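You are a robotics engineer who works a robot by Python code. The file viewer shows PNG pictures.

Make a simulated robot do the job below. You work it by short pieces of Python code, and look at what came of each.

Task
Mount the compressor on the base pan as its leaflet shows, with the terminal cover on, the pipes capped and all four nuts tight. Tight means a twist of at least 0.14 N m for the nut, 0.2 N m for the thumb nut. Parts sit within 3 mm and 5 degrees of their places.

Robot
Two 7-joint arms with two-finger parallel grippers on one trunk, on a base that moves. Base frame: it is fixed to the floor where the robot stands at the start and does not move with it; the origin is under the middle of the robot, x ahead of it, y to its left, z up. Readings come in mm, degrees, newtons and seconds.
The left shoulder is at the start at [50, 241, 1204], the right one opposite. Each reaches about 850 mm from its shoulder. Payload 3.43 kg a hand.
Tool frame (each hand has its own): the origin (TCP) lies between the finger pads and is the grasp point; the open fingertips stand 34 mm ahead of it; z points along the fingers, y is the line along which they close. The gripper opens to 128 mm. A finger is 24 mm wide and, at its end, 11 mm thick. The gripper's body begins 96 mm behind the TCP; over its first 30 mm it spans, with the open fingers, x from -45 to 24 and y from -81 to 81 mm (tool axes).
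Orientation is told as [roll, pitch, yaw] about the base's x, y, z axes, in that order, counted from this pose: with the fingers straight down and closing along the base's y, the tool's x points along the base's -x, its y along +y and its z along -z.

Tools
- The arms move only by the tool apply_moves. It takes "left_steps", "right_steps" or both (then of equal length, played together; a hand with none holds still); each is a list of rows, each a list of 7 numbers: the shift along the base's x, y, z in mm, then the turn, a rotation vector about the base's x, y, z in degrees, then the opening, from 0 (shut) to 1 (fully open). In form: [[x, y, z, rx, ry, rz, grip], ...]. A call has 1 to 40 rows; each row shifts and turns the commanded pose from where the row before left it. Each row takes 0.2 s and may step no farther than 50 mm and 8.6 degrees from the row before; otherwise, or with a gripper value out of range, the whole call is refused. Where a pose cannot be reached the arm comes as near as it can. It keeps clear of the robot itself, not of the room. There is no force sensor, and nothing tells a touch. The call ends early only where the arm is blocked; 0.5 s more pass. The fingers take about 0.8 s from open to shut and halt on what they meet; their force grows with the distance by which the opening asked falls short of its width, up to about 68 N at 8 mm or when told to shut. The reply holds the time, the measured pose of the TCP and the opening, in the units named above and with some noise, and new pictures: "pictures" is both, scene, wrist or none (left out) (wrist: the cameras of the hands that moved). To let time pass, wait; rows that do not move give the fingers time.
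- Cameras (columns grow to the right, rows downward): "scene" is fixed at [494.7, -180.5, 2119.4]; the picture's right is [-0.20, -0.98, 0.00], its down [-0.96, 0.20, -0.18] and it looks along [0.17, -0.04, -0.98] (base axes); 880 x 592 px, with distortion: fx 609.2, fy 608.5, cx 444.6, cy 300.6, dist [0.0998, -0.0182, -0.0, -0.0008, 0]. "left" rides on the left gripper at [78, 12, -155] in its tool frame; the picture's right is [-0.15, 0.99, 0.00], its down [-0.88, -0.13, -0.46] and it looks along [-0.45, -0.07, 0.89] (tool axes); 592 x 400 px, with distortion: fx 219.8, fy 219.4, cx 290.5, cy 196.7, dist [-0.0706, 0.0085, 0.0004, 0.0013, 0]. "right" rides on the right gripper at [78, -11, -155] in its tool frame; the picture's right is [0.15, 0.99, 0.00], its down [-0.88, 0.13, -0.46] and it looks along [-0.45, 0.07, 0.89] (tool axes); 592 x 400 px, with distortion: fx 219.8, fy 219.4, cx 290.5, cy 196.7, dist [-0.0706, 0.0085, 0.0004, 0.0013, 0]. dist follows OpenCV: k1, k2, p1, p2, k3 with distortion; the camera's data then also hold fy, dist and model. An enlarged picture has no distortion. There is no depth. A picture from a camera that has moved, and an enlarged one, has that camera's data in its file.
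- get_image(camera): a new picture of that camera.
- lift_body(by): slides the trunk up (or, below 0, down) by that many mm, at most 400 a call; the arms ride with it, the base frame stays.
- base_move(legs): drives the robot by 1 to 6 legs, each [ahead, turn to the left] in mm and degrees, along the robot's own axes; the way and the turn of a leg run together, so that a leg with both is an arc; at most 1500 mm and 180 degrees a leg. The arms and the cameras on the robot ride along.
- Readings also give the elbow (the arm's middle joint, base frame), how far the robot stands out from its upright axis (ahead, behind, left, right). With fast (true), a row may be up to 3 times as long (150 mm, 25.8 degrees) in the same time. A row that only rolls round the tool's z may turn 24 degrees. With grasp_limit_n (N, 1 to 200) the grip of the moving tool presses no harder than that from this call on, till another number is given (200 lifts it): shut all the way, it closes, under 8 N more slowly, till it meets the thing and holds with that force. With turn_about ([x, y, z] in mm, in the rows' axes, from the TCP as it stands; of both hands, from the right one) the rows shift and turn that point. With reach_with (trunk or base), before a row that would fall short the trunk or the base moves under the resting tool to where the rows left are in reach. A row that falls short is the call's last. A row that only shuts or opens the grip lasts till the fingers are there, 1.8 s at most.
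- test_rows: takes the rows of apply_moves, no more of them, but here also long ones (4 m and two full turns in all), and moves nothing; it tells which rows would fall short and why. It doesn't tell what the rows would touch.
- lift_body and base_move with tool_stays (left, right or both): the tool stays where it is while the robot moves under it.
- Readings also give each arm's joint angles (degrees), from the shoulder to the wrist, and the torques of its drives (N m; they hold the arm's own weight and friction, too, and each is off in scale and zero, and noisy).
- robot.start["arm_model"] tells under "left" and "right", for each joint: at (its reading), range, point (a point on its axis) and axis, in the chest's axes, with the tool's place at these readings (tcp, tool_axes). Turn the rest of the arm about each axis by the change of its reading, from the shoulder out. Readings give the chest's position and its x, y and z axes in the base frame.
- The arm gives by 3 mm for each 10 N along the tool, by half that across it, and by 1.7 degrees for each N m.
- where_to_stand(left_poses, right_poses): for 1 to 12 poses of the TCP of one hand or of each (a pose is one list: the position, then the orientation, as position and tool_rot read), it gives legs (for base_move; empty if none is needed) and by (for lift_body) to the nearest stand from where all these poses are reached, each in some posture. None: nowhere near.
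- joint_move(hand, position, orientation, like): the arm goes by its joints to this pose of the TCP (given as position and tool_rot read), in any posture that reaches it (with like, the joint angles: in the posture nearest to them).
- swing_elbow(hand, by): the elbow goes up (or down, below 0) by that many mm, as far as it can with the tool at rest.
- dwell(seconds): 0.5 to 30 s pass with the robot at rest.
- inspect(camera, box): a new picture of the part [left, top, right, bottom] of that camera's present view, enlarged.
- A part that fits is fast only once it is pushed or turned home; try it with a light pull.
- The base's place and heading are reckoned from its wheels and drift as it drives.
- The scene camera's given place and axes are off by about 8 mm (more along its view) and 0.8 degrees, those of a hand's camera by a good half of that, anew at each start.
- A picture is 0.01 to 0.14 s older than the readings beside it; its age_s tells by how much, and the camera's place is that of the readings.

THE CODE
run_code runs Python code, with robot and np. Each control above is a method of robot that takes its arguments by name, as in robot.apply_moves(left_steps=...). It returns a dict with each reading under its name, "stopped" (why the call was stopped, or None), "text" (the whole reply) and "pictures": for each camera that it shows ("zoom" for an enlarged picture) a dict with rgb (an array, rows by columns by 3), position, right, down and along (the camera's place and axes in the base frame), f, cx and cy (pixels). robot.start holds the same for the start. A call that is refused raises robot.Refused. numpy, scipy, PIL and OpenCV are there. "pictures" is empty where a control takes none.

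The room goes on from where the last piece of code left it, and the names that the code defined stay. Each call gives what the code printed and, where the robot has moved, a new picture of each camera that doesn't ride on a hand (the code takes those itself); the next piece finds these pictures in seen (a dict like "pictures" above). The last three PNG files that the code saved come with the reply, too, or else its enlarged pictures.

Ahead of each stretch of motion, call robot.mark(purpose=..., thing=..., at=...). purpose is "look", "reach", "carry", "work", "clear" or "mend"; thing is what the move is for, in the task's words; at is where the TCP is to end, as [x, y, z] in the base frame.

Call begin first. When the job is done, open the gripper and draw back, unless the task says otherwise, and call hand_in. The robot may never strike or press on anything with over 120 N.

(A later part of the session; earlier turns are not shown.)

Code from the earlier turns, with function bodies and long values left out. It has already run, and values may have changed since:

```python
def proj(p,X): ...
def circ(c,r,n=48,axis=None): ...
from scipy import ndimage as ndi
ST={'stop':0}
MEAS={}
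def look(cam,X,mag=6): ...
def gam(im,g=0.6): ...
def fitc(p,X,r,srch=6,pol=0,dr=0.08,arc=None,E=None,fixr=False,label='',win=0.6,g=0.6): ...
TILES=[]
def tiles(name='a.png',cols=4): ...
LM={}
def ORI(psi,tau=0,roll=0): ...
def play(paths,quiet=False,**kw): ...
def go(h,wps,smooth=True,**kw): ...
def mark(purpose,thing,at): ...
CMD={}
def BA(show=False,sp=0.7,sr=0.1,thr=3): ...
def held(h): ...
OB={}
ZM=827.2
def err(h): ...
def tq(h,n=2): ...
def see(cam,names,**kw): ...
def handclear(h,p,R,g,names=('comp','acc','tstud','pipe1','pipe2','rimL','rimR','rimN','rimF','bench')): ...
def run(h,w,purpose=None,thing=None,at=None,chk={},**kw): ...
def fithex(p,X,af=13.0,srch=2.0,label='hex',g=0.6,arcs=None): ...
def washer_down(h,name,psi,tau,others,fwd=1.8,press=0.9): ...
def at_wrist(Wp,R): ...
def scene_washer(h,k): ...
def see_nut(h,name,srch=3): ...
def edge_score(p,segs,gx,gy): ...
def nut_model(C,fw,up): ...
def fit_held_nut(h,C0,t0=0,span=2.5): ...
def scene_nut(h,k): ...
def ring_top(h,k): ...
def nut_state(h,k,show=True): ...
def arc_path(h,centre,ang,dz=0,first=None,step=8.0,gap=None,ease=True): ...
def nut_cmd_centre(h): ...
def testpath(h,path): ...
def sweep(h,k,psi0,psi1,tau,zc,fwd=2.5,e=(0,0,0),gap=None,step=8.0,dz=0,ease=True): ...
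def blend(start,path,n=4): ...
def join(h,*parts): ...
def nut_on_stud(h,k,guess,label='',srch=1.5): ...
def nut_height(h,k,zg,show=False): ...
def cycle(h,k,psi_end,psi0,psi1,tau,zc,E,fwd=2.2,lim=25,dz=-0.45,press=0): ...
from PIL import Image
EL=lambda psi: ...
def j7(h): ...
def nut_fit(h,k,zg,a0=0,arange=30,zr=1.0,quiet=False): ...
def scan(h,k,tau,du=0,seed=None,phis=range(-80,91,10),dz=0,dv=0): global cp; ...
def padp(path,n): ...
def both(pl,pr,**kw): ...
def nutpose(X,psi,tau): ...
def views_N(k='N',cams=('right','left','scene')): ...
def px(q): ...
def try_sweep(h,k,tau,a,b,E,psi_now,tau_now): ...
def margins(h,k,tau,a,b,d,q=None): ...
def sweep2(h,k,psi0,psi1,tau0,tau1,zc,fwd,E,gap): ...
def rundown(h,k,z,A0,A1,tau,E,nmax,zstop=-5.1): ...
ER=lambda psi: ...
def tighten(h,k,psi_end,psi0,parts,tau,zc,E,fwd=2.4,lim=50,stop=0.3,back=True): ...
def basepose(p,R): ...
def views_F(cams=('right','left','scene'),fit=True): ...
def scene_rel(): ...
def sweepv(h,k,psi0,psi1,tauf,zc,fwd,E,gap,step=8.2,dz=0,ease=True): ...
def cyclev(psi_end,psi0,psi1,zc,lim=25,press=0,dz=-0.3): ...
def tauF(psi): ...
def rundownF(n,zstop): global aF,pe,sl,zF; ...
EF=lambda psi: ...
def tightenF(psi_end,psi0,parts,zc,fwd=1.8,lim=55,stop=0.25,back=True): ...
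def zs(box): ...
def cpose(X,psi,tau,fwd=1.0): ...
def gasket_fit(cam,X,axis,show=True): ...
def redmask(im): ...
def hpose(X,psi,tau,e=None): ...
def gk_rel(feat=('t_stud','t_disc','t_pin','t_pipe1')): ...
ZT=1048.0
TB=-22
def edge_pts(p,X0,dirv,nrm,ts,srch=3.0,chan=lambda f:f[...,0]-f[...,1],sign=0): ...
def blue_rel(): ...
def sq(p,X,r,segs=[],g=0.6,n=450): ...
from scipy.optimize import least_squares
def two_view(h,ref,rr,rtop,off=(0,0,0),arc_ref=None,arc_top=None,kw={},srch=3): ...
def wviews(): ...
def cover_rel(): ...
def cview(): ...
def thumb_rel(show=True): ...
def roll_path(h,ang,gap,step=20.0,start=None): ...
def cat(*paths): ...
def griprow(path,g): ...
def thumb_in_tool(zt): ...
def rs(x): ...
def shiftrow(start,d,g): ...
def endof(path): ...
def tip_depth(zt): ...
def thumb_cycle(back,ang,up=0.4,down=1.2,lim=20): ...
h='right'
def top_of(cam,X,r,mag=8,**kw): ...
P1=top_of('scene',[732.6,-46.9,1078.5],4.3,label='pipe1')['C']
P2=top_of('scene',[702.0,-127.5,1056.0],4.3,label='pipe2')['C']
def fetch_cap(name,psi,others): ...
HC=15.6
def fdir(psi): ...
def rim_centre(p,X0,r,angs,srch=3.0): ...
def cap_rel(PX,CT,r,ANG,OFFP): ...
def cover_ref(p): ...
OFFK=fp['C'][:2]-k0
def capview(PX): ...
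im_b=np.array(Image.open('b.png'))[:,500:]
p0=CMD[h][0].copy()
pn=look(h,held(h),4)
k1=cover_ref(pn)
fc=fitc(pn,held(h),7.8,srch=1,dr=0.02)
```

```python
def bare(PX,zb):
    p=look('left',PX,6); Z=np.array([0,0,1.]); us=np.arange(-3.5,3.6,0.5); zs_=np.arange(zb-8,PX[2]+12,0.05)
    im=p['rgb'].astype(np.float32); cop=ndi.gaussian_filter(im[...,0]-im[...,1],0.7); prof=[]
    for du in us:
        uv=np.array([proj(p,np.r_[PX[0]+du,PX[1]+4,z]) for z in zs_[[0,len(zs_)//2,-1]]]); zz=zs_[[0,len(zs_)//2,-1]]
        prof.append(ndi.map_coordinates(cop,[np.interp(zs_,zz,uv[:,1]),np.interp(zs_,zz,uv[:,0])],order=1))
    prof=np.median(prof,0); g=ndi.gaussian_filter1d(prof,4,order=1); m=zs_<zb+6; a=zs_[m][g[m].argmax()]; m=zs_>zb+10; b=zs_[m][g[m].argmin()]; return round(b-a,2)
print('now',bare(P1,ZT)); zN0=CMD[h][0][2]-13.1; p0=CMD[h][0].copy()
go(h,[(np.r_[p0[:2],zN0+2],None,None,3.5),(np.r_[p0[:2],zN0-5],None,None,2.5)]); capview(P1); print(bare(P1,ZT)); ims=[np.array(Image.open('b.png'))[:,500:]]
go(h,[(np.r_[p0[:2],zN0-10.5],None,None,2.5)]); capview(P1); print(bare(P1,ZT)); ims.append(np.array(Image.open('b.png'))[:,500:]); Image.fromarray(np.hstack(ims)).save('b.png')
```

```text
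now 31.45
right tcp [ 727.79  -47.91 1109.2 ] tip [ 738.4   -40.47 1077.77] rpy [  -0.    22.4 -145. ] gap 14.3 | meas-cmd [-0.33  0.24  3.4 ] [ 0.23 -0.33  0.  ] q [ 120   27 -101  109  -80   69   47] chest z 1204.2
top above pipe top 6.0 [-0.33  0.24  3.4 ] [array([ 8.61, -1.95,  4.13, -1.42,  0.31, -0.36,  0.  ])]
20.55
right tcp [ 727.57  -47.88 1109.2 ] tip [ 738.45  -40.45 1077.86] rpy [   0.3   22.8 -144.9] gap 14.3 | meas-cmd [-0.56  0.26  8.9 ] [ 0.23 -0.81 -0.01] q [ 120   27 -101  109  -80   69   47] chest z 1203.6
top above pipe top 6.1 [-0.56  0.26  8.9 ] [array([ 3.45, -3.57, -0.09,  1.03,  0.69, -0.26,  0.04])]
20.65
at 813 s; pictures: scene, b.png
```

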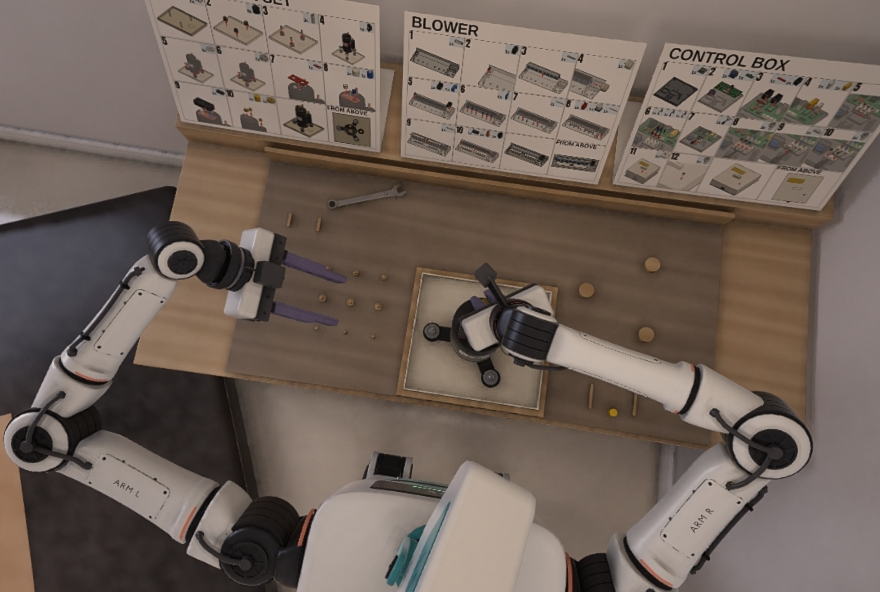

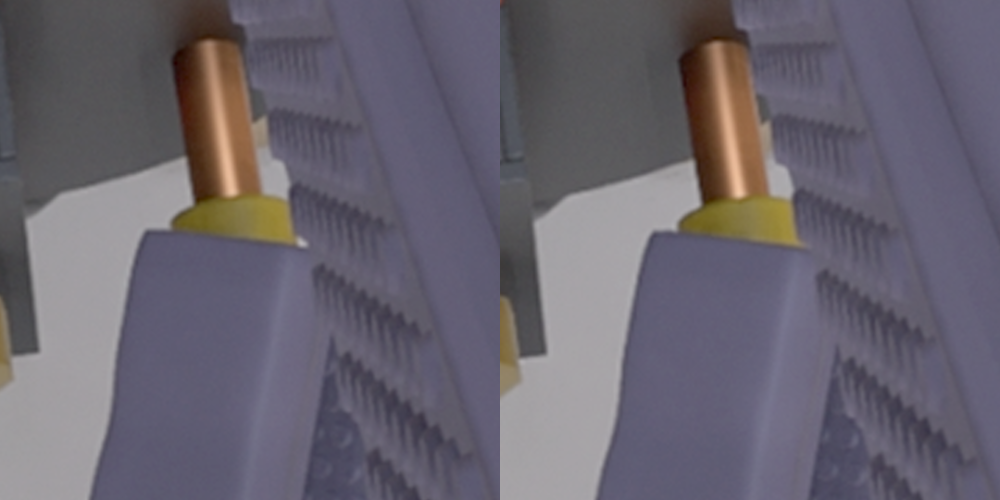

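```python
p0=CMD[h][0].copy(); go(h,[(p0+[0,0,9.3+0.8],None,None,3)]); print(tq(h,1),bare(P1,ZT))
b=bare(P1,ZT)
if b<21.1:
    go(h,[(CMD[h][0]+[0,0,0.9],None,None,1)]); print(tq(h,1),bare(P1,ZT))
capview(P1)
```

```text
right tcp [ 727.94  -47.74 1109.4 ] tip [ 738.5   -40.42 1077.92] rpy [   0.1   22.2 -145. ] gap 14.3 | meas-cmd [-0.18  0.4  -1.  ] [ 0.04 -0.22 -0.04] q [ 120   27 -101  109  -80   69   47] chest z 1203.7
[array([11.18, -1.16,  7.21, -3.42,  0.07, -0.33, -0.08])] 20.5
right tcp [ 727.94  -47.74 1109.4 ] tip [ 738.45  -40.36 1077.92] rpy [   0.    22.2 -144.9] gap 14.3 | meas-cmd [-0.18  0.4  -1.9 ] [ 0.11 -0.16  0.1 ] q [ 120   27 -101  109  -79   69   47] chest z 1203.8
[array([11.74,  1.15,  7.88, -3.3 , -0.13, -0.28, -0.1 ])] 20.6
top above pipe top 7.1 [-0.18  0.4  -1.9 ] [array([11.74,  1.15,  7.88, -3.3 , -0.13, -0.28, -0.1 ])]
at 815 s; pictures: scene, b.png
```

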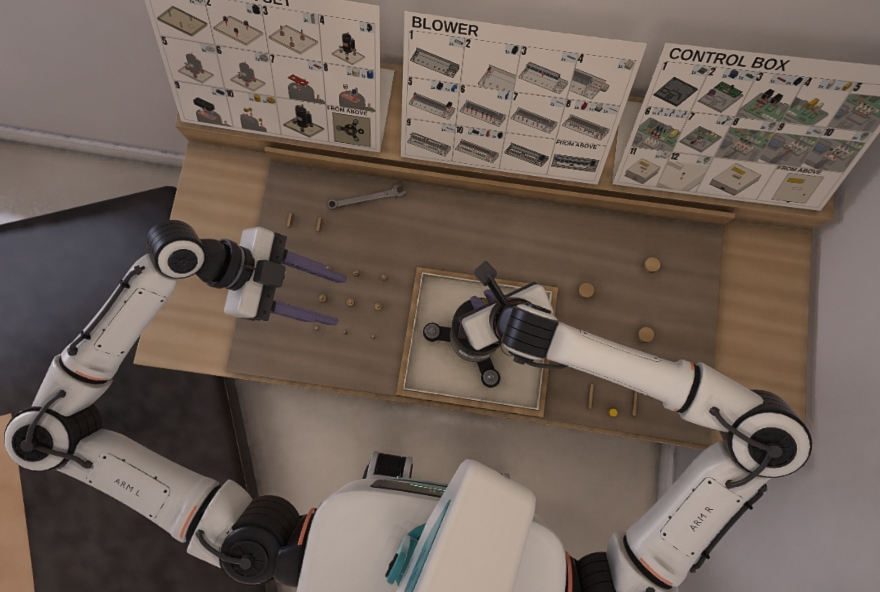

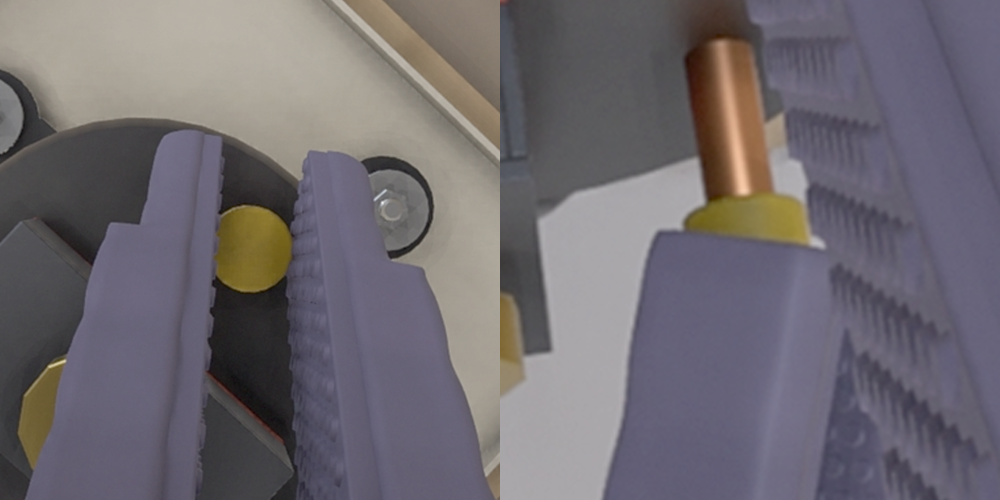

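```python
go(h,[(CMD[h][0]+[0,0,1.2],None,None,1)]); print(tq(h,1),bare(P1,ZT),bare(P1,ZT)); capview(P1)
```

```text
right tcp [ 728.04  -47.71 1109.4 ] tip [ 738.42  -40.34 1077.88] rpy [  -0.1   22.  -144.9] gap 14.3 | meas-cmd [-0.09  0.44 -3.1 ] [0.08 0.05 0.14] q [ 120   27 -101  109  -79   70   47] chest z 1203.8
[array([13.87,  2.03,  9.94, -4.62, -0.41, -0.5 , -0.08])] 20.65 20.7
top above pipe top 6.1 [-0.09  0.44 -3.1 ] [array([13.87,  2.03,  9.94, -4.62, -0.41, -0.5 , -0.08])]
at 816 s; pictures: scene, b.png
```

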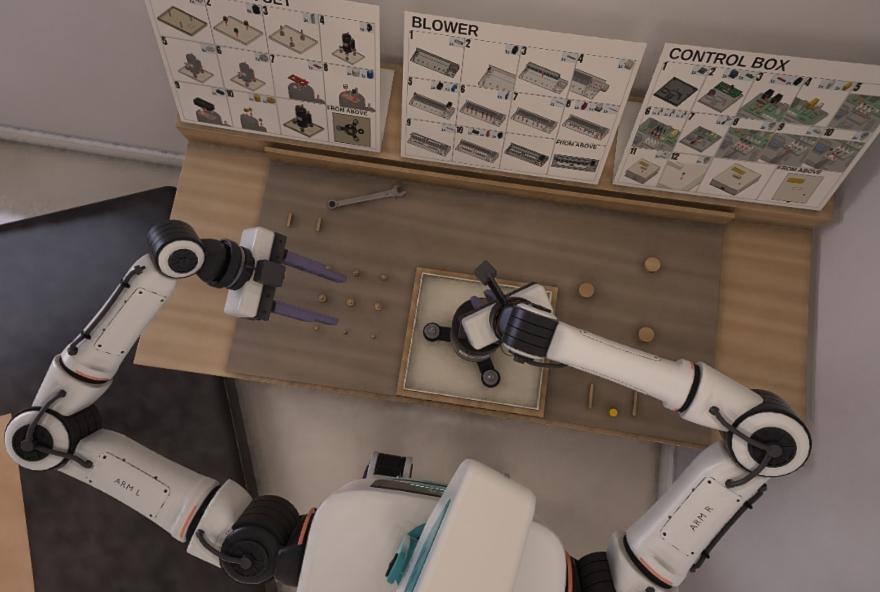

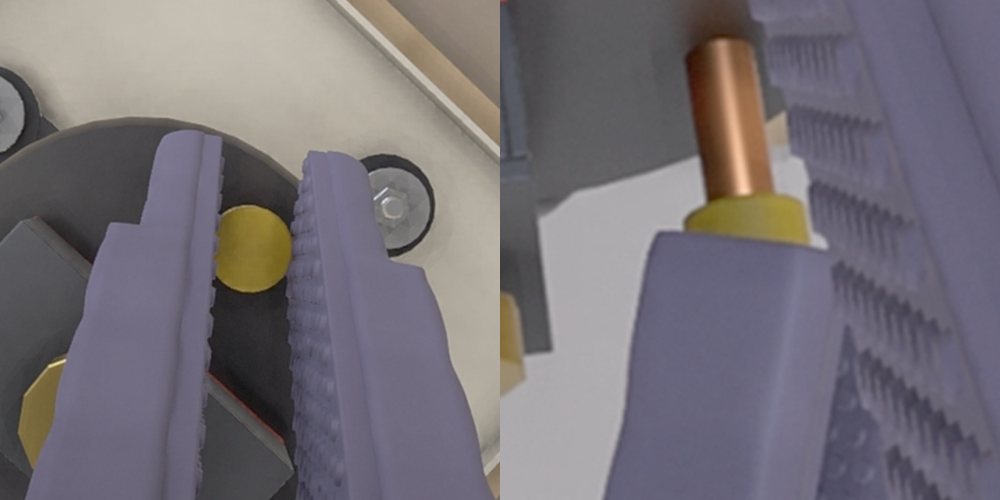

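```python
OB['cap_a']=('cyl',P1[:2],8,1068,1085); OB['strips2']=('box',(588,-398,0),(652,-388,ZM+8)); OB['strips']=('box',(592,-303,0),(656,-293,ZM+8))
pR,RR_,_=CMD[h]; C1=LM['cap1']; PC1=235
mark('clear','yellow pipe cap',pR+[0,0,30]); play({h:cat(shiftrow((pR,RR_),[0,0,-1.4],0),shiftrow((pR+[0,0,-1.4],RR_),[0,0,0],22))},quiet=True,grasp_limit_n=200)
pR,RR_,_=CMD[h]; ph,Rh=cpose([C1[0],C1[1],ZM+30],PC1,TB,3)
w=[(pR-RR_[:,2]*10+[0,0,22],RR_,23,12),([690,-190,1140],ORI(222,TB),26),([625,-330,1020],ORI(232,TB),28),(ph,Rh,28,18)]
run(h,w,'reach','yellow pipe cap',cpose([C1[0],C1[1],ZM+5],PC1,TB,3)[0])
print('bare',bare(P1,ZT)); Image.fromarray(gam(look('left',[712,-50,1068],6)['rgb'],0.6)).save('b.png')
TILES.clear(); see(h,['cap1']); BA(); C=LM['cap1']; pw,Rw=cpose([C[0],C[1],ZM+5],PC1,TB,3); print('clearance to strips',handclear(h,pw,Rw,24,names=('strips','strips2')))
Image.fromarray(gam(look(h,C,2.5)['rgb'],0.7)).save('a.png')
```

```text
near: fing-cap_a 1.6@0, fing-pipe1 5.3@0, fing-cover 10.5@0, fing-thumb 13.8@0, fing-white 21.9@0, fing-tstud 21.9@4 of 20
  ik err 0.0 margin 9 end q [ 102  101 -121  133  -96   57  -24]
20 rows: every row is in reach
right tcp [ 595.93 -353.64  896.5 ] tip [ 603.2  -343.12  865.  ] rpy [  -0.2   22.1 -125.2] gap 28.3 | meas-cmd [ 0.91  0.35 -0.63] [ 0.19  0.09 -0.12] q [ 102  101 -120  132  -95   57  -24] chest z 1203.4
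bare 41.15
BA rms 0.24 n 384 
clearance to strips 19.31337753534341
at 821 s; pictures: scene, b.png, a.png
```

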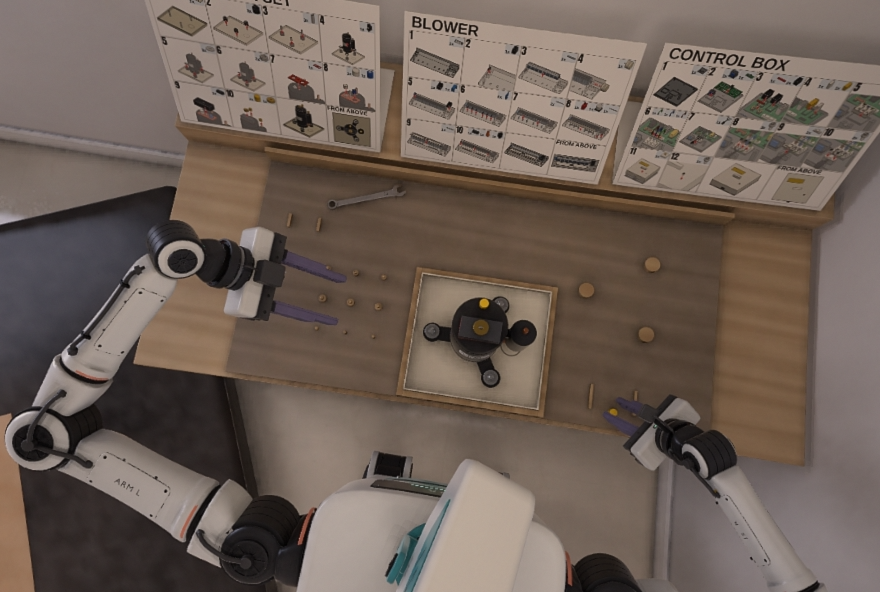

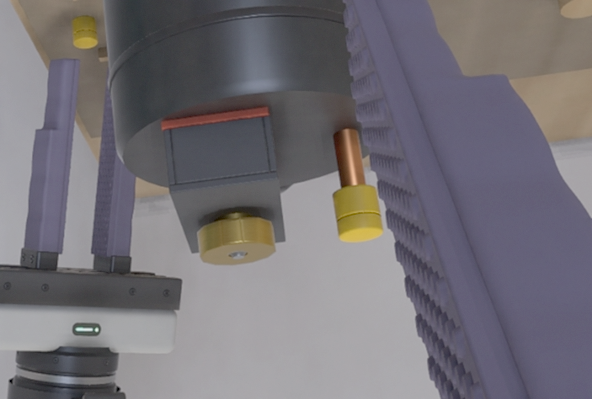

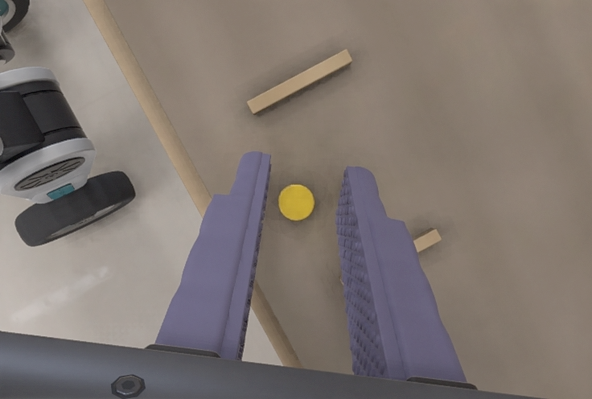

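```python
TILES.clear(); fetch_cap('cap1',PC1,[]); PP2=255; e0=[0.8,-1.5,-1.5]
w=[(CMD[h][0]+[3,0,35],None,None,18),(*hpose([660,-290,1030],245,TB,e0),None),(*hpose([692,-185,1100],PP2,TB,e0),None,25),(*hpose(P2-20*fdir(PP2)+[0,0,HC+22],PP2,TB,e0),None,12),(*hpose(P2-14*fdir(PP2)+[0,0,HC+10],PP2,TB,e0),None,7)]
p,R=hpose(P2+[0,0,6],PP2,TB,[0,0,0]); print('seated clearance',handclear(h,p,R,22,names=('cover','thumb','comp','acc','cap_a')))
run(h,w,'carry','yellow cap onto the suction pipe',hpose(P2+[0,0,6],PP2,TB,[0,0,0])[0])
TILES.clear(); C=held(h); p=look(h,C,4); Image.fromarray(gam(p['rgb'],0.6)).save('b.png')
fp=fitc(p,P2,4.5,srch=2.5,dr=0.04,win=0.3,label='pipe'); fc=fitc(p,C,7.8,srch=1,dr=0.02,label='cap')
print('pipe',fp['C']-P2,fp['r'],'cap-pipe',fc['C']-fp['C'],err(h)); tiles('a.png')
```

```text
BA rms 0.24 n 385 
near: fing-bench 6.3@6, fing-strips 18.2@6, fing-strips2 21.5@6 of 6
  ik err 0.0 margin 11 end q [  99   99 -124  131  -99   52  -23]
6 rows: every row is in reach
right tcp [ 594.1  -351.86  872.3 ] tip [ 601.38 -341.34  840.8 ] rpy [  -0.2   22.1 -125.2] gap 24.1 | meas-cmd [ 0.01 -0.02 -1.14] [ 0.19  0.09 -0.12] q [  99   98 -123  131  -99   52  -23] chest z 1203.4
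BA rms 0.24 n 386 
corner [-2.2   0.53 -9.48]
right tcp [ 594.1  -351.86  872.2 ] tip [ 601.38 -341.34  840.7 ] rpy [  -0.2   22.1 -125.2] gap 14.5 | meas-cmd [ 0.01 -0.02 -1.24] [ 0.19  0.09 -0.12] q [  99   98 -123  131  -99   52  -23] chest z 1203.4
[-0.2  1.8  0. ] 7.916601868175879
in tool [-5.08 -0.5  26.22]
seated clearance 14.8746749905963
near: fing-bench 6.3@0, fing-pipe2 19.8@19, fing-strips 20.4@0, fing-strips2 23.1@0 of 19
  ik err 0.0 margin 11 end q [117  50 -98 114 -65  73 -12]
19 rows: every row is in reach
right tcp [ 696.37 -144.49 1107.9 ] tip [ 699.7  -132.14 1076.4 ] rpy [   0.    22.1 -105.1] gap 14.5 | meas-cmd [-0.35  0.59 -1.42] [ 0.1  -0.03 -0.1 ] q [115  50 -96 114 -66  74 -11] chest z 1204.1
pipe [ 0.02 -0.48  0.  ] 4.703670817822804 cap-pipe [ -3.36 -13.29  25.43] [ 1.09 -1.87 -1.68]
at 828 s; pictures: scene, b.png, a.png
```

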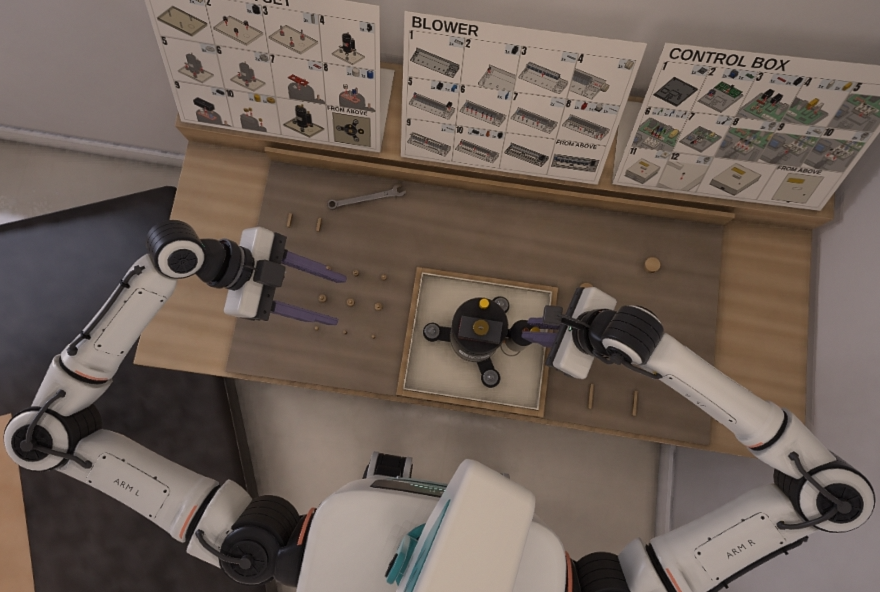

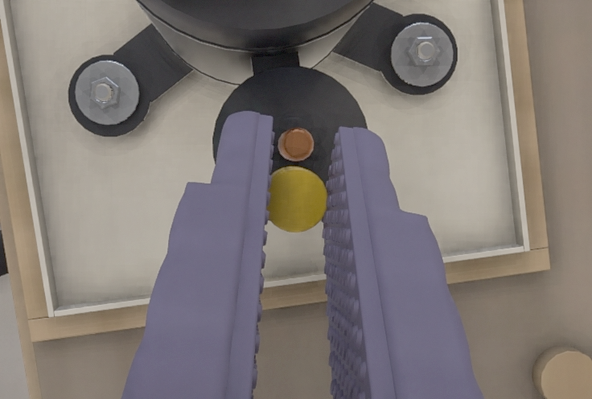

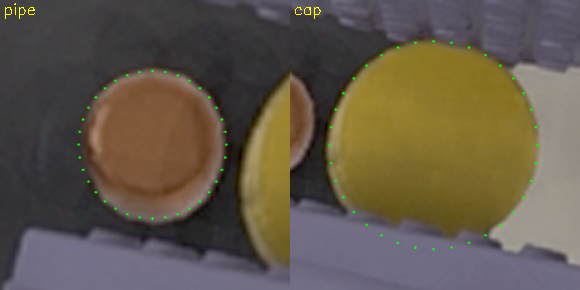

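```python
def acc_ref(p):
    pts=[]; X0=np.array([701.6,-127.8,1026.0]); W=[]
    for a in np.radians(np.arange(-20,200,3)):
        n_=np.array([np.cos(a),np.sin(a),0]); Q=X0+23.9*n_
        s=edge_pts(p,Q,np.zeros(3),n_,[0],srch=2.5,chan=lambda f:f.mean(-1),sign=1)[0]; E_=X0+(23.9+s)*n_
        ci=p['rgb'][tuple(np.round(proj(p,E_-1.2*n_)).astype(int)[::-1])].astype(float); co=p['rgb'][tuple(np.round(proj(p,E_+1.2*n_)).astype(int)[::-1])].astype(float)
        if co.mean()-ci.mean()>30 and abs(ci[2]-ci[0])<9 and co[0]>=co[2]: pts.append(E_[:2]); W.append(np.degrees(a))
    pts=np.array(pts); f=least_squares(lambda x:np.r_[np.linalg.norm(pts-x[:2],axis=1)-x[2],(x[2]-23.95)*1.5],[X0[0],X0[1],23.9],loss='soft_l1',f_scale=0.1); print('acc',f.x,len(pts),np.median(abs(f.fun)),np.round(W)); return f.x[:2]
a0=acc_ref(p); PT_=fp['C']+[0.5,0.1,0]; OFFA=PT_[:2]-a0; print(OFFA)
d_=fc['C']-PT_; p0=CMD[h][0].copy(); dz=HC+2.5-d_[2]
go(h,[(p0+[-d_[0],-d_[1],dz+4],None,None,5),(p0+[-d_[0],-d_[1],dz],None,None,2.5)])
def cap2_rel():
    TILES.clear(); pn=look(h,held(h),4); a1=acc_ref(pn); fc=fitc(pn,held(h),7.8,srch=1,dr=0.02); d=fc['C']-np.r_[a1+OFFA,P2[2]]; print('cap-pipe',d,tq(h,1))
    Image.fromarray(np.hstack([sq(pn,held(h),170,n=500),sq(look('scene',P2,8),P2,110,[circ(held(h),7.8)],n=500)])).save('b.png'); return d
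d_=cap2_rel()
```

```text
acc [ 702.19 -128.45   23.83] 48 0.044250093301975824 [  7.  10.  13.  16.  19.  22.  25.  28.  31.  34.  37.  40.  43.  46.  49.  52.  55.  58.  61.  64.  67.  70.  73. 109. 112. 115. 118. 121. 124. 127. 130.
 133. 136. 139. 142. 145. 148. 151. 154. 157. 160. 163. 166. 169. 172. 175. 178. 181.]
[0.31 0.09]
right tcp [ 699.49 -132.37 1100.2 ] tip [ 702.84 -119.97 1068.72] rpy [   0.    22.2 -105.1] gap 14.5 | meas-cmd [-1.08 -0.68 -1.79] [ 0.19 -0.05 -0.1 ] q [115  47 -98 113 -66  71 -11] chest z 1201.4
acc [ 702.26 -128.31   23.89] 21 0.05474968527728663 [ 40.  43.  46.  49.  52.  55.  58.  61.  64.  67.  70.  73.  76. 145. 148. 151. 154. 157. 160. 163. 166.]
cap-pipe [-0.18 -0.66 17.34] [array([10.96, -2.53,  7.5 , -2.85,  0.01, -0.37,  0.02])]
at 830 s; pictures: scene, b.png
```

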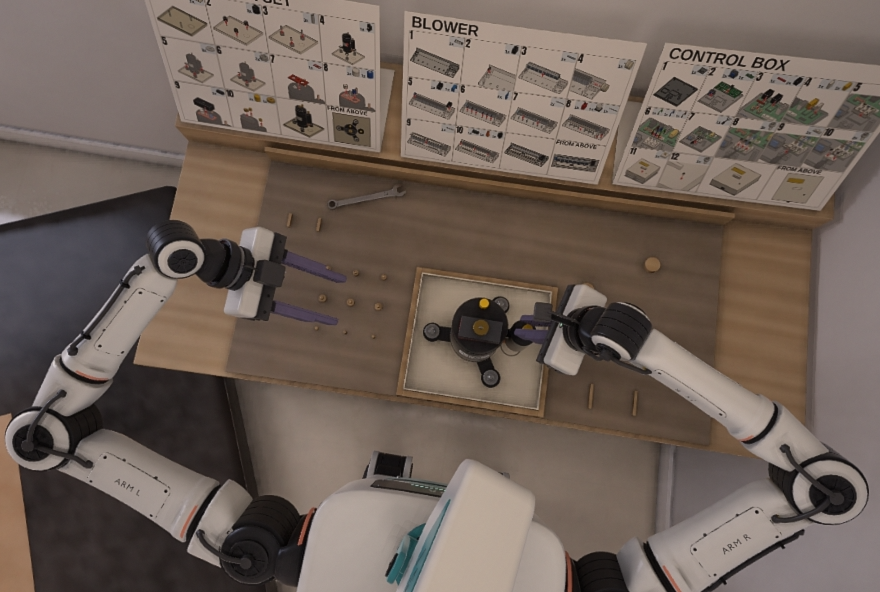

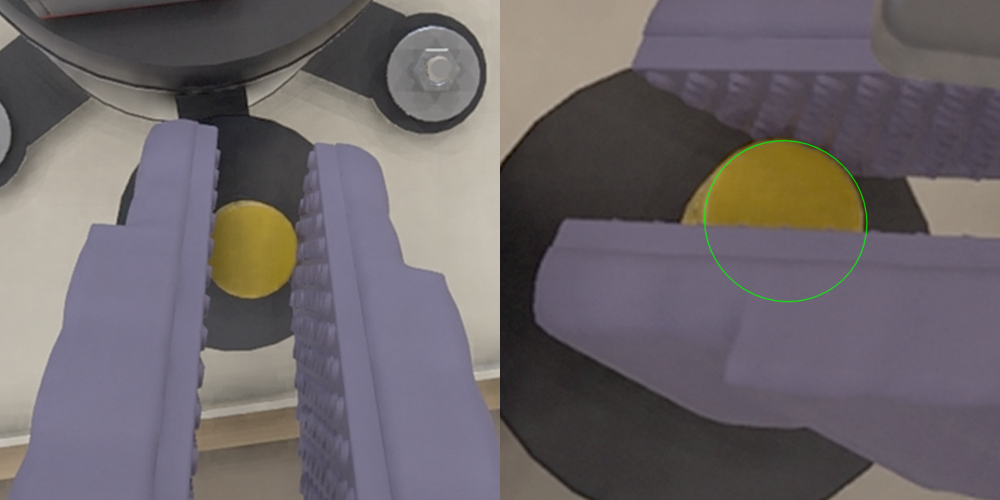

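```python
p0=CMD[h][0].copy(); go(h,[(p0+[0.2,0.6,-1.2],None,None,1.2),(p0+[0.2,0.6,-9],None,None,2.2)],grasp_limit_n=45); d_=cap2_rel()
print(MEAS[h][0]-CMD[h][0])
if ST['r']['right_joint torques'][2]>6.3:
    mark('work','yellow pipe cap',CMD[h][0]+[0,0,-3.5]); go(h,[(CMD[h][0]+[0,0,-13],None,None,2.5)]); d_=cap2_rel(); print(MEAS[h][0]-CMD[h][0])
```

```text
right tcp [ 701.09 -130.62 1090.9 ] tip [ 704.38 -118.2  1059.42] rpy [  -0.1   22.2 -105.1] gap 14.3 | meas-cmd [ 0.31  0.47 -2.09] [ 0.22  0.04 -0.06] q [114  47 -99 113 -67  70 -10] chest z 1201.4
acc [ 701.5  -127.67   23.92] 19 0.0373878761883919 [ 46.  49.  52.  55.  58.  61.  64.  67.  70.  73.  76. 142. 145. 148. 151. 154. 157. 160. 163.]
cap-pipe [0.36 0.01 8.6 ] [array([11.2 , -2.32,  7.57, -3.53, -0.09, -0.34, -0.05])]
[ 0.31  0.47 -2.09]
right tcp [ 700.32 -131.43 1086.9 ] tip [ 703.86 -118.91 1055.49] rpy [   0.3   22.5 -105. ] gap 14.3 | meas-cmd [-0.45 -0.34  6.91] [ 0.41 -0.4  -0.11] q [114  48 -99 114 -68  70 -10] chest z 1202.8
acc [ 702.04 -127.42   23.92] 19 0.0432641912312004 [ 46.  49.  52.  55.  58.  61.  64.  67.  70.  73.  76. 142. 145. 148. 151. 154. 157. 160. 163.]
cap-pipe [-0.49 -0.03  4.4 ] [array([ 4.99, -3.07,  1.  , -1.14, -0.74, -0.07, -0.07])]
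[-0.45 -0.34  6.91]
at 833 s; pictures: scene, b.png
```

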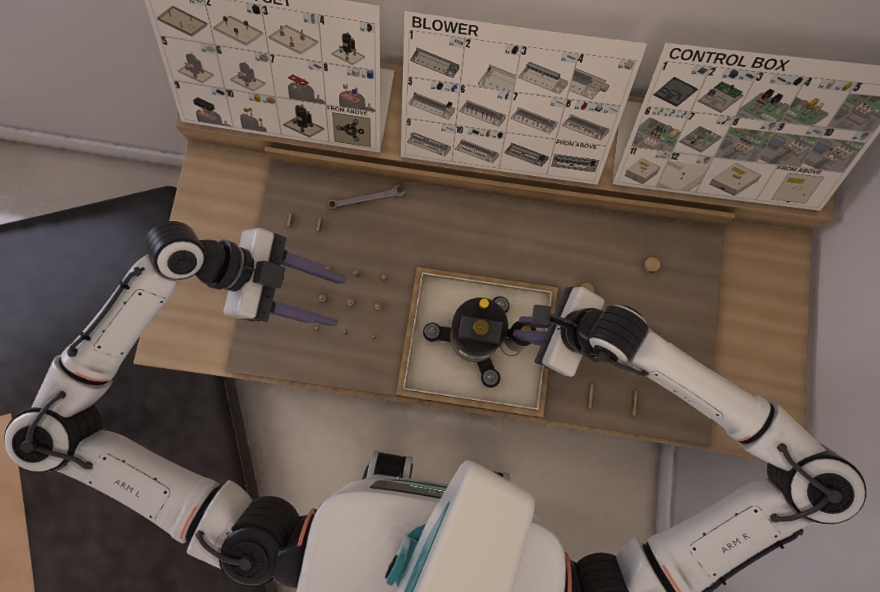

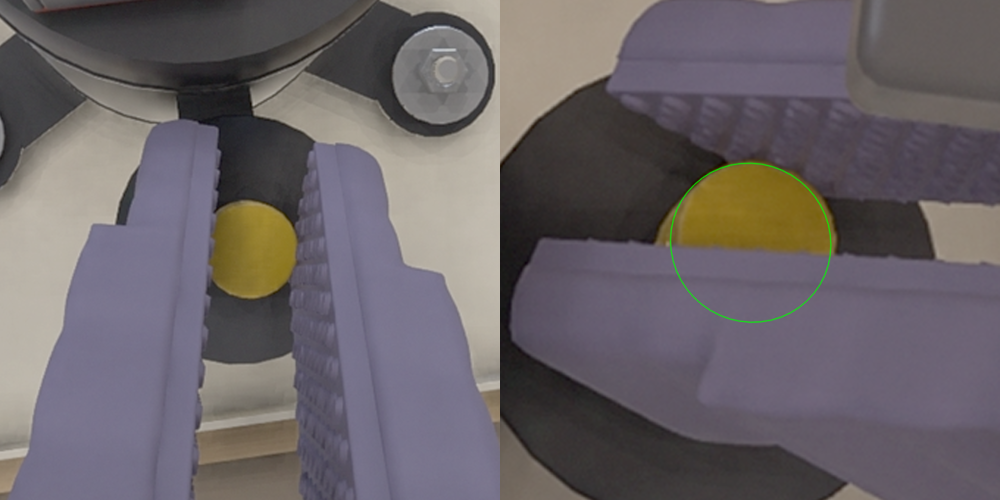

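```python
go(h,[(CMD[h][0]+[0,0,9.6],None,None,3)]); print(tq(h,1))
for i in range(2):
    t_=ST['r']['right_joint torques']
    if t_[2]>8.9 or MEAS[h][0][2]>1088.2: break
    go(h,[(CMD[h][0]+[0,0,0.9],None,None,1)]); print(tq(h,1))
d_=cap2_rel()
```

```text
right tcp [ 700.72 -131.07 1087.  ] tip [ 704.03 -118.66 1055.52] rpy [  -0.1   22.2 -105.2] gap 14.3 | meas-cmd [-0.05  0.02 -2.59] [ 0.22  0.04 -0.16] q [114  48 -99 114 -68  70 -10] chest z 1201.2
[array([12.55, -1.93,  9.17, -4.43, -0.27, -0.51, -0.04])]
acc [ 701.72 -127.53   23.93] 17 0.03144085983966338 [ 49.  52.  55.  58.  61.  64.  67.  70.  73.  76. 145. 148. 151. 154. 157. 160. 163.]
cap-pipe [-0.48  0.17  4.09] [array([12.55, -1.93,  9.17, -4.43, -0.27, -0.51, -0.04])]
at 835 s; pictures: scene, b.png
```

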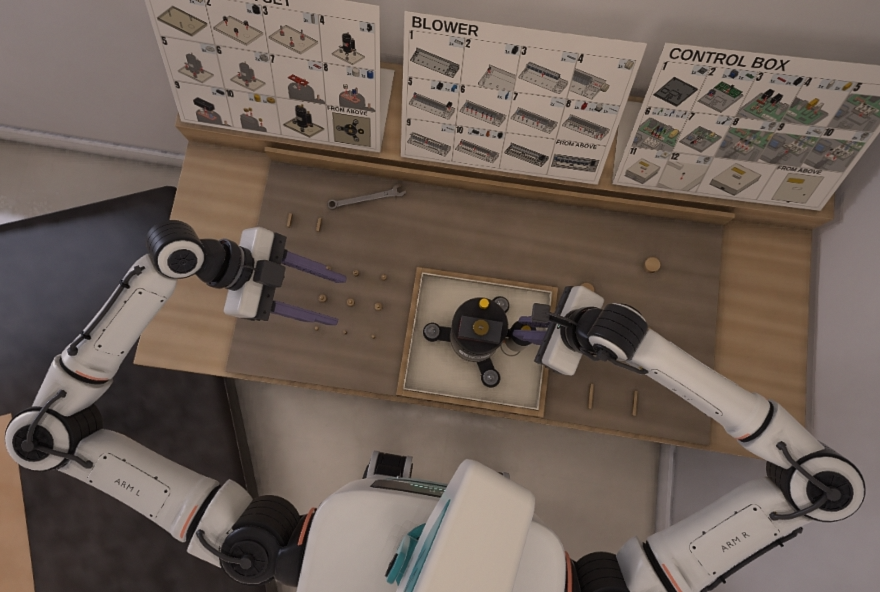

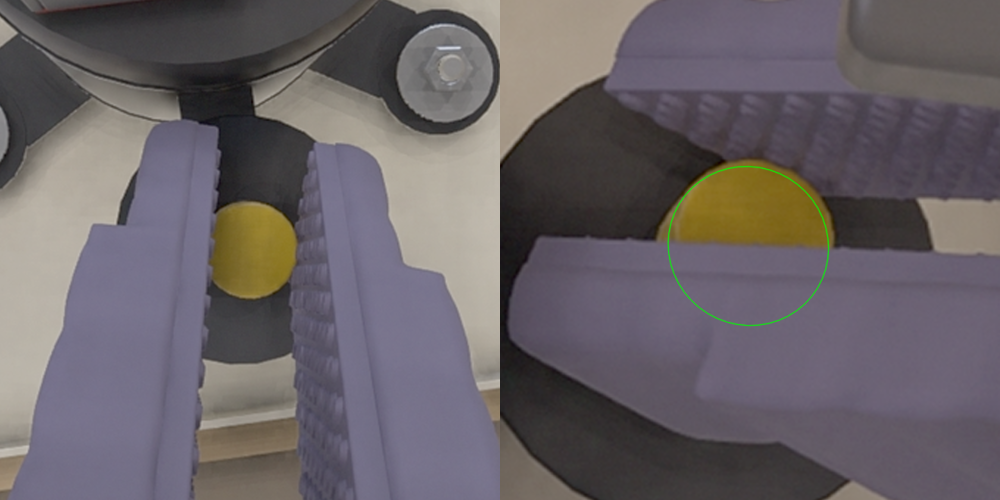

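```python
go(h,[(CMD[h][0]+[0,0,0.8],None,None,1)]); d_=cap2_rel()
```

```text
right tcp [ 700.72 -131.07 1087.  ] tip [ 703.96 -118.7  1055.5 ] rpy [  -0.2   22.1 -105.2] gap 14.3 | meas-cmd [-0.05  0.02 -3.39] [ 0.14  0.15 -0.12] q [114  48 -99 114 -68  70 -10] chest z 1201.3
acc [ 701.68 -127.6    23.93] 17 0.02761518593983503 [ 49.  52.  55.  58.  61.  64.  67.  70.  73.  76. 145. 148. 151. 154. 157. 160. 163.]
cap-pipe [-0.48  0.18  4.09] [array([13.63, -1.62, 10.3 , -4.91, -0.25, -0.66, -0.06])]
at 835 s; pictures: scene, b.png
```

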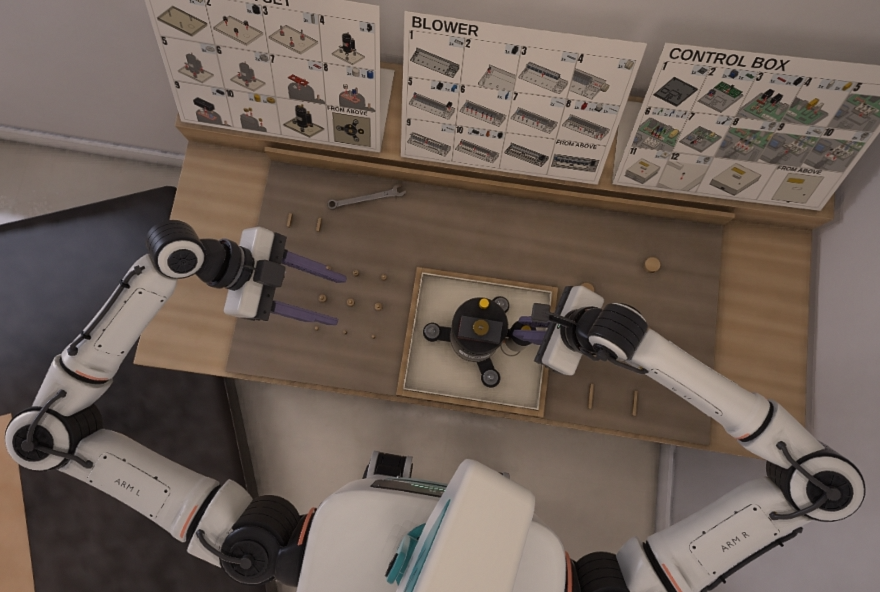

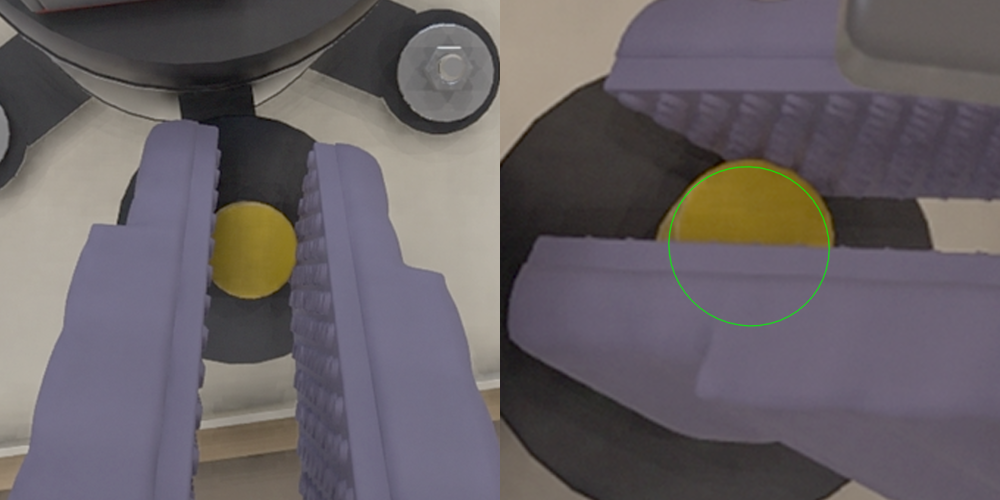

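```python
h='right'; pR,RR_,_=CMD[h]
print(pR, RR_)
mark('clear','yellow pipe cap',[690,-330,1130])
play({h:cat(shiftrow((pR,RR_),[0,0,-1.6],0),shiftrow((pR+[0,0,-1.6],RR_),[0,0,0],23))},quiet=True,grasp_limit_n=200)
print(MEAS[h])
import inspect as _i
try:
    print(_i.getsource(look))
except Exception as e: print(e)
r=robot.get_image(camera='right')
from PIL import Image
Image.fromarray(r['pictures']['right']['rgb']).save('r.png')
```

```text
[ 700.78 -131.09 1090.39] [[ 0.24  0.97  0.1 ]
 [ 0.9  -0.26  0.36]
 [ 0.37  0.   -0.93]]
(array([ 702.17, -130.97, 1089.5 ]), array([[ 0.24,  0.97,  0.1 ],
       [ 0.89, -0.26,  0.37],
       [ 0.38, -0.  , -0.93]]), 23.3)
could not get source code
at 836 s; pictures: scene, r.png
```

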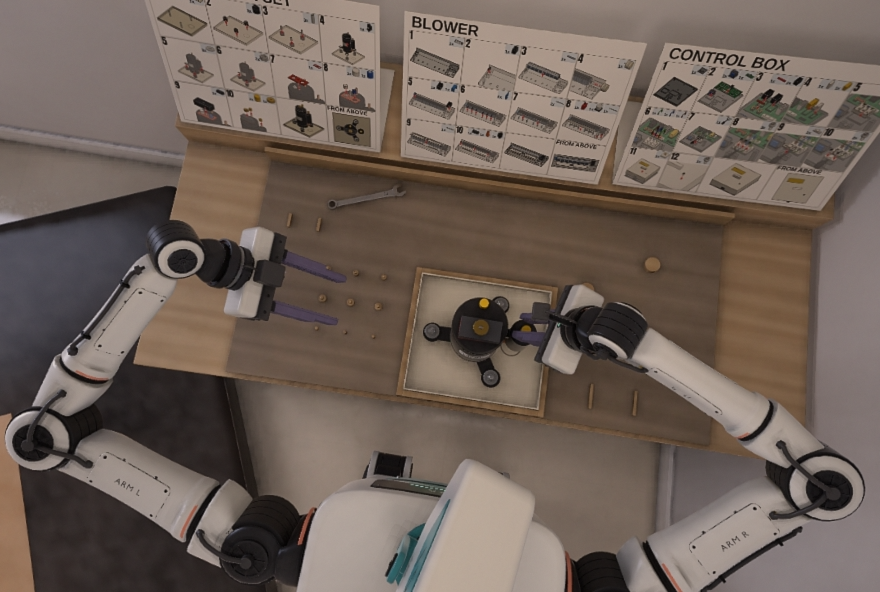

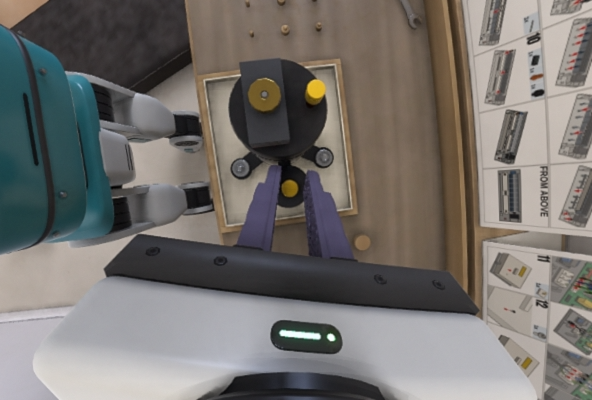

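```python
pR,RR_,_=CMD[h]
run(h,[(pR-RR_[:,2]*10+[0,0,22],RR_,23,12),([690,-330,1130],ORI(250,-22),60)])
print(MEAS[h])
r=robot.get_image(camera='right')
Image.fromarray(r['pictures']['right']['rgb']).save('r.png')
z=robot.inspect(camera='scene',box=[390,255,570,425])
Image.fromarray(z['pictures']['zoom']['rgb']).save('z.png')
z=robot.inspect(camera='scene',box=[150,0,390,155])
Image.fromarray(z['pictures']['zoom']['rgb']).save('z2.png')
```

```text
near: fing-pipe2 6.1@0, fing-comp 14.6@0, fing-cover 18.7@0 of 10
  ik err 0.0 margin 25 end q [120  75 -97 108 -63  90 -33]
10 rows: every row is in reach
right tcp [ 690.01 -330.5  1128.1 ] tip [ 694.31 -318.57 1096.55] rpy [  -0.1   21.9 -110.1] gap 60.1 | meas-cmd [ 0.01 -0.5  -1.9 ] [-0.06  0.12 -0.06] q [117  75 -94 108 -64  90 -33] chest z 1204.2
(array([ 690.01, -330.5 , 1128.1 ]), array([[ 0.32,  0.94,  0.13],
       [ 0.87, -0.34,  0.35],
       [ 0.37, -0.  , -0.93]]), 60.1)
at 838 s; pictures: scene, r.png, z.png, z2.png
```

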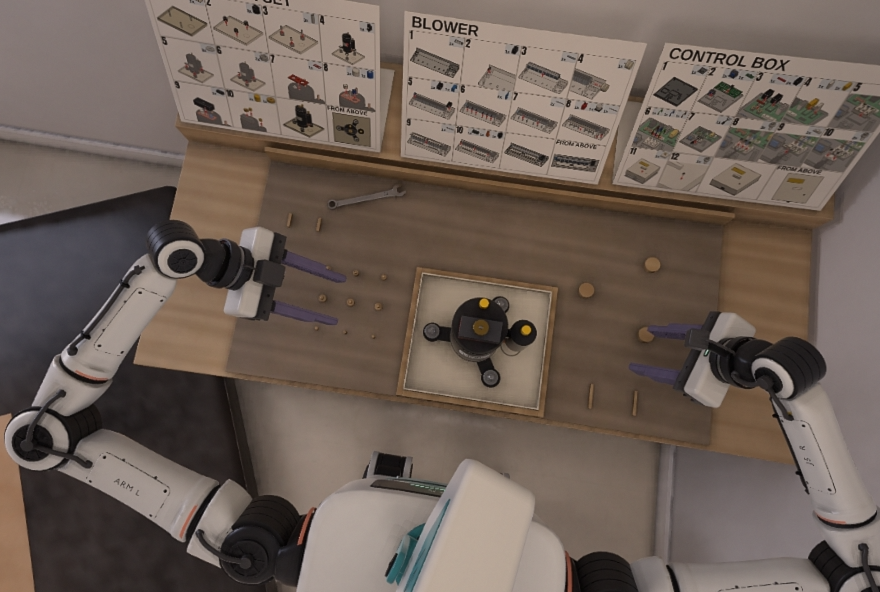

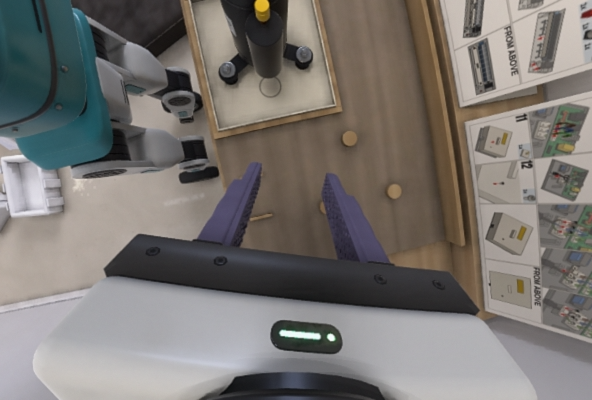

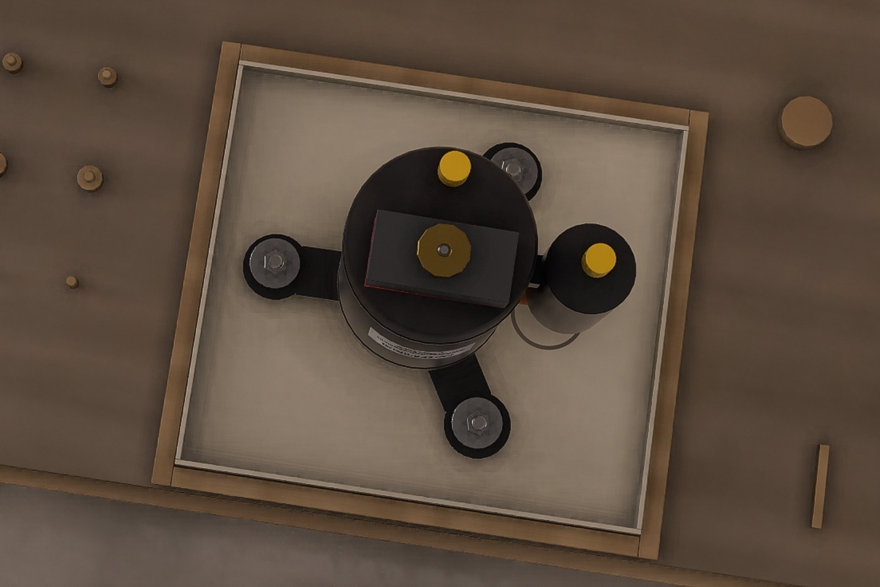

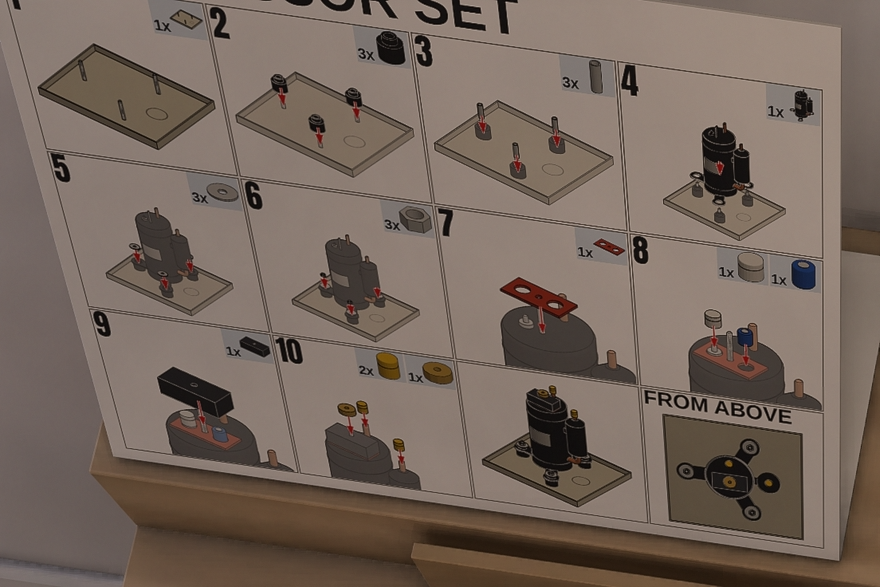

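```python
r=robot.get_image(camera='left')
Image.fromarray(r['pictures']['left']['rgb']).save('l.png')
z=robot.inspect(camera='left',box=[220,0,380,130])
Image.fromarray(z['pictures']['zoom']['rgb']).save('z.png')
z=robot.inspect(camera='right',box=[200,0,340,110])
Image.fromarray(z['pictures']['zoom']['rgb']).save('z2.png')
```

```text
at 838 s; pictures: l.png, z.png, z2.png
```

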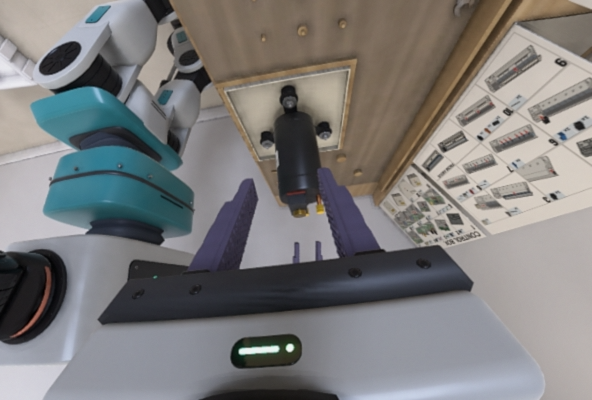

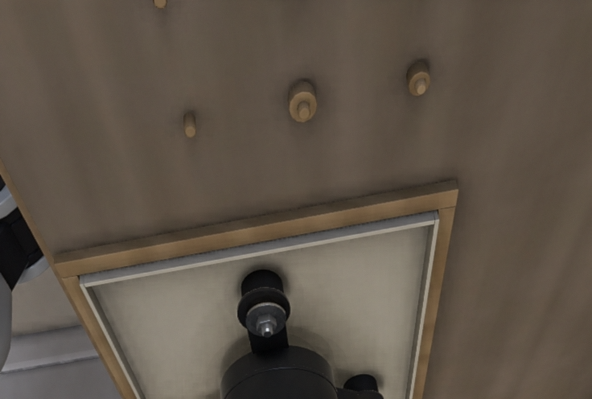

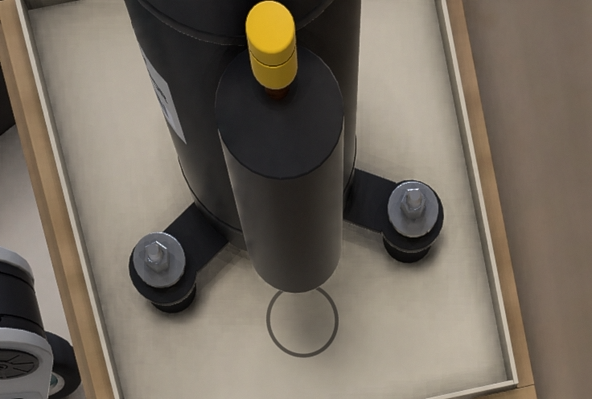

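```python
z=robot.inspect(camera='left',box=[250,160,350,230])
Image.fromarray(z['pictures']['zoom']['rgb'][::-1,::-1]).save('z.png')
```

```text
at 838 s; pictures: z.png
```

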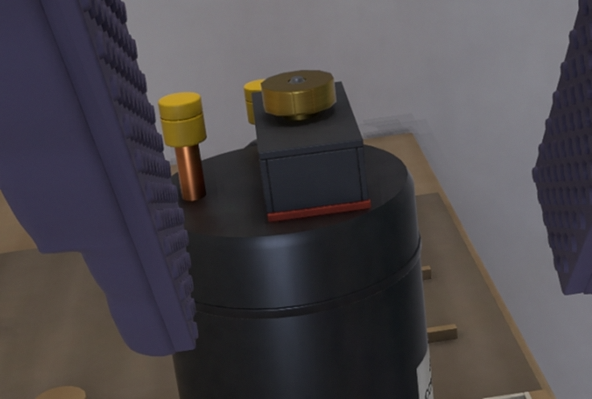

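Request:
hand_in()

```text
Handed in.
```

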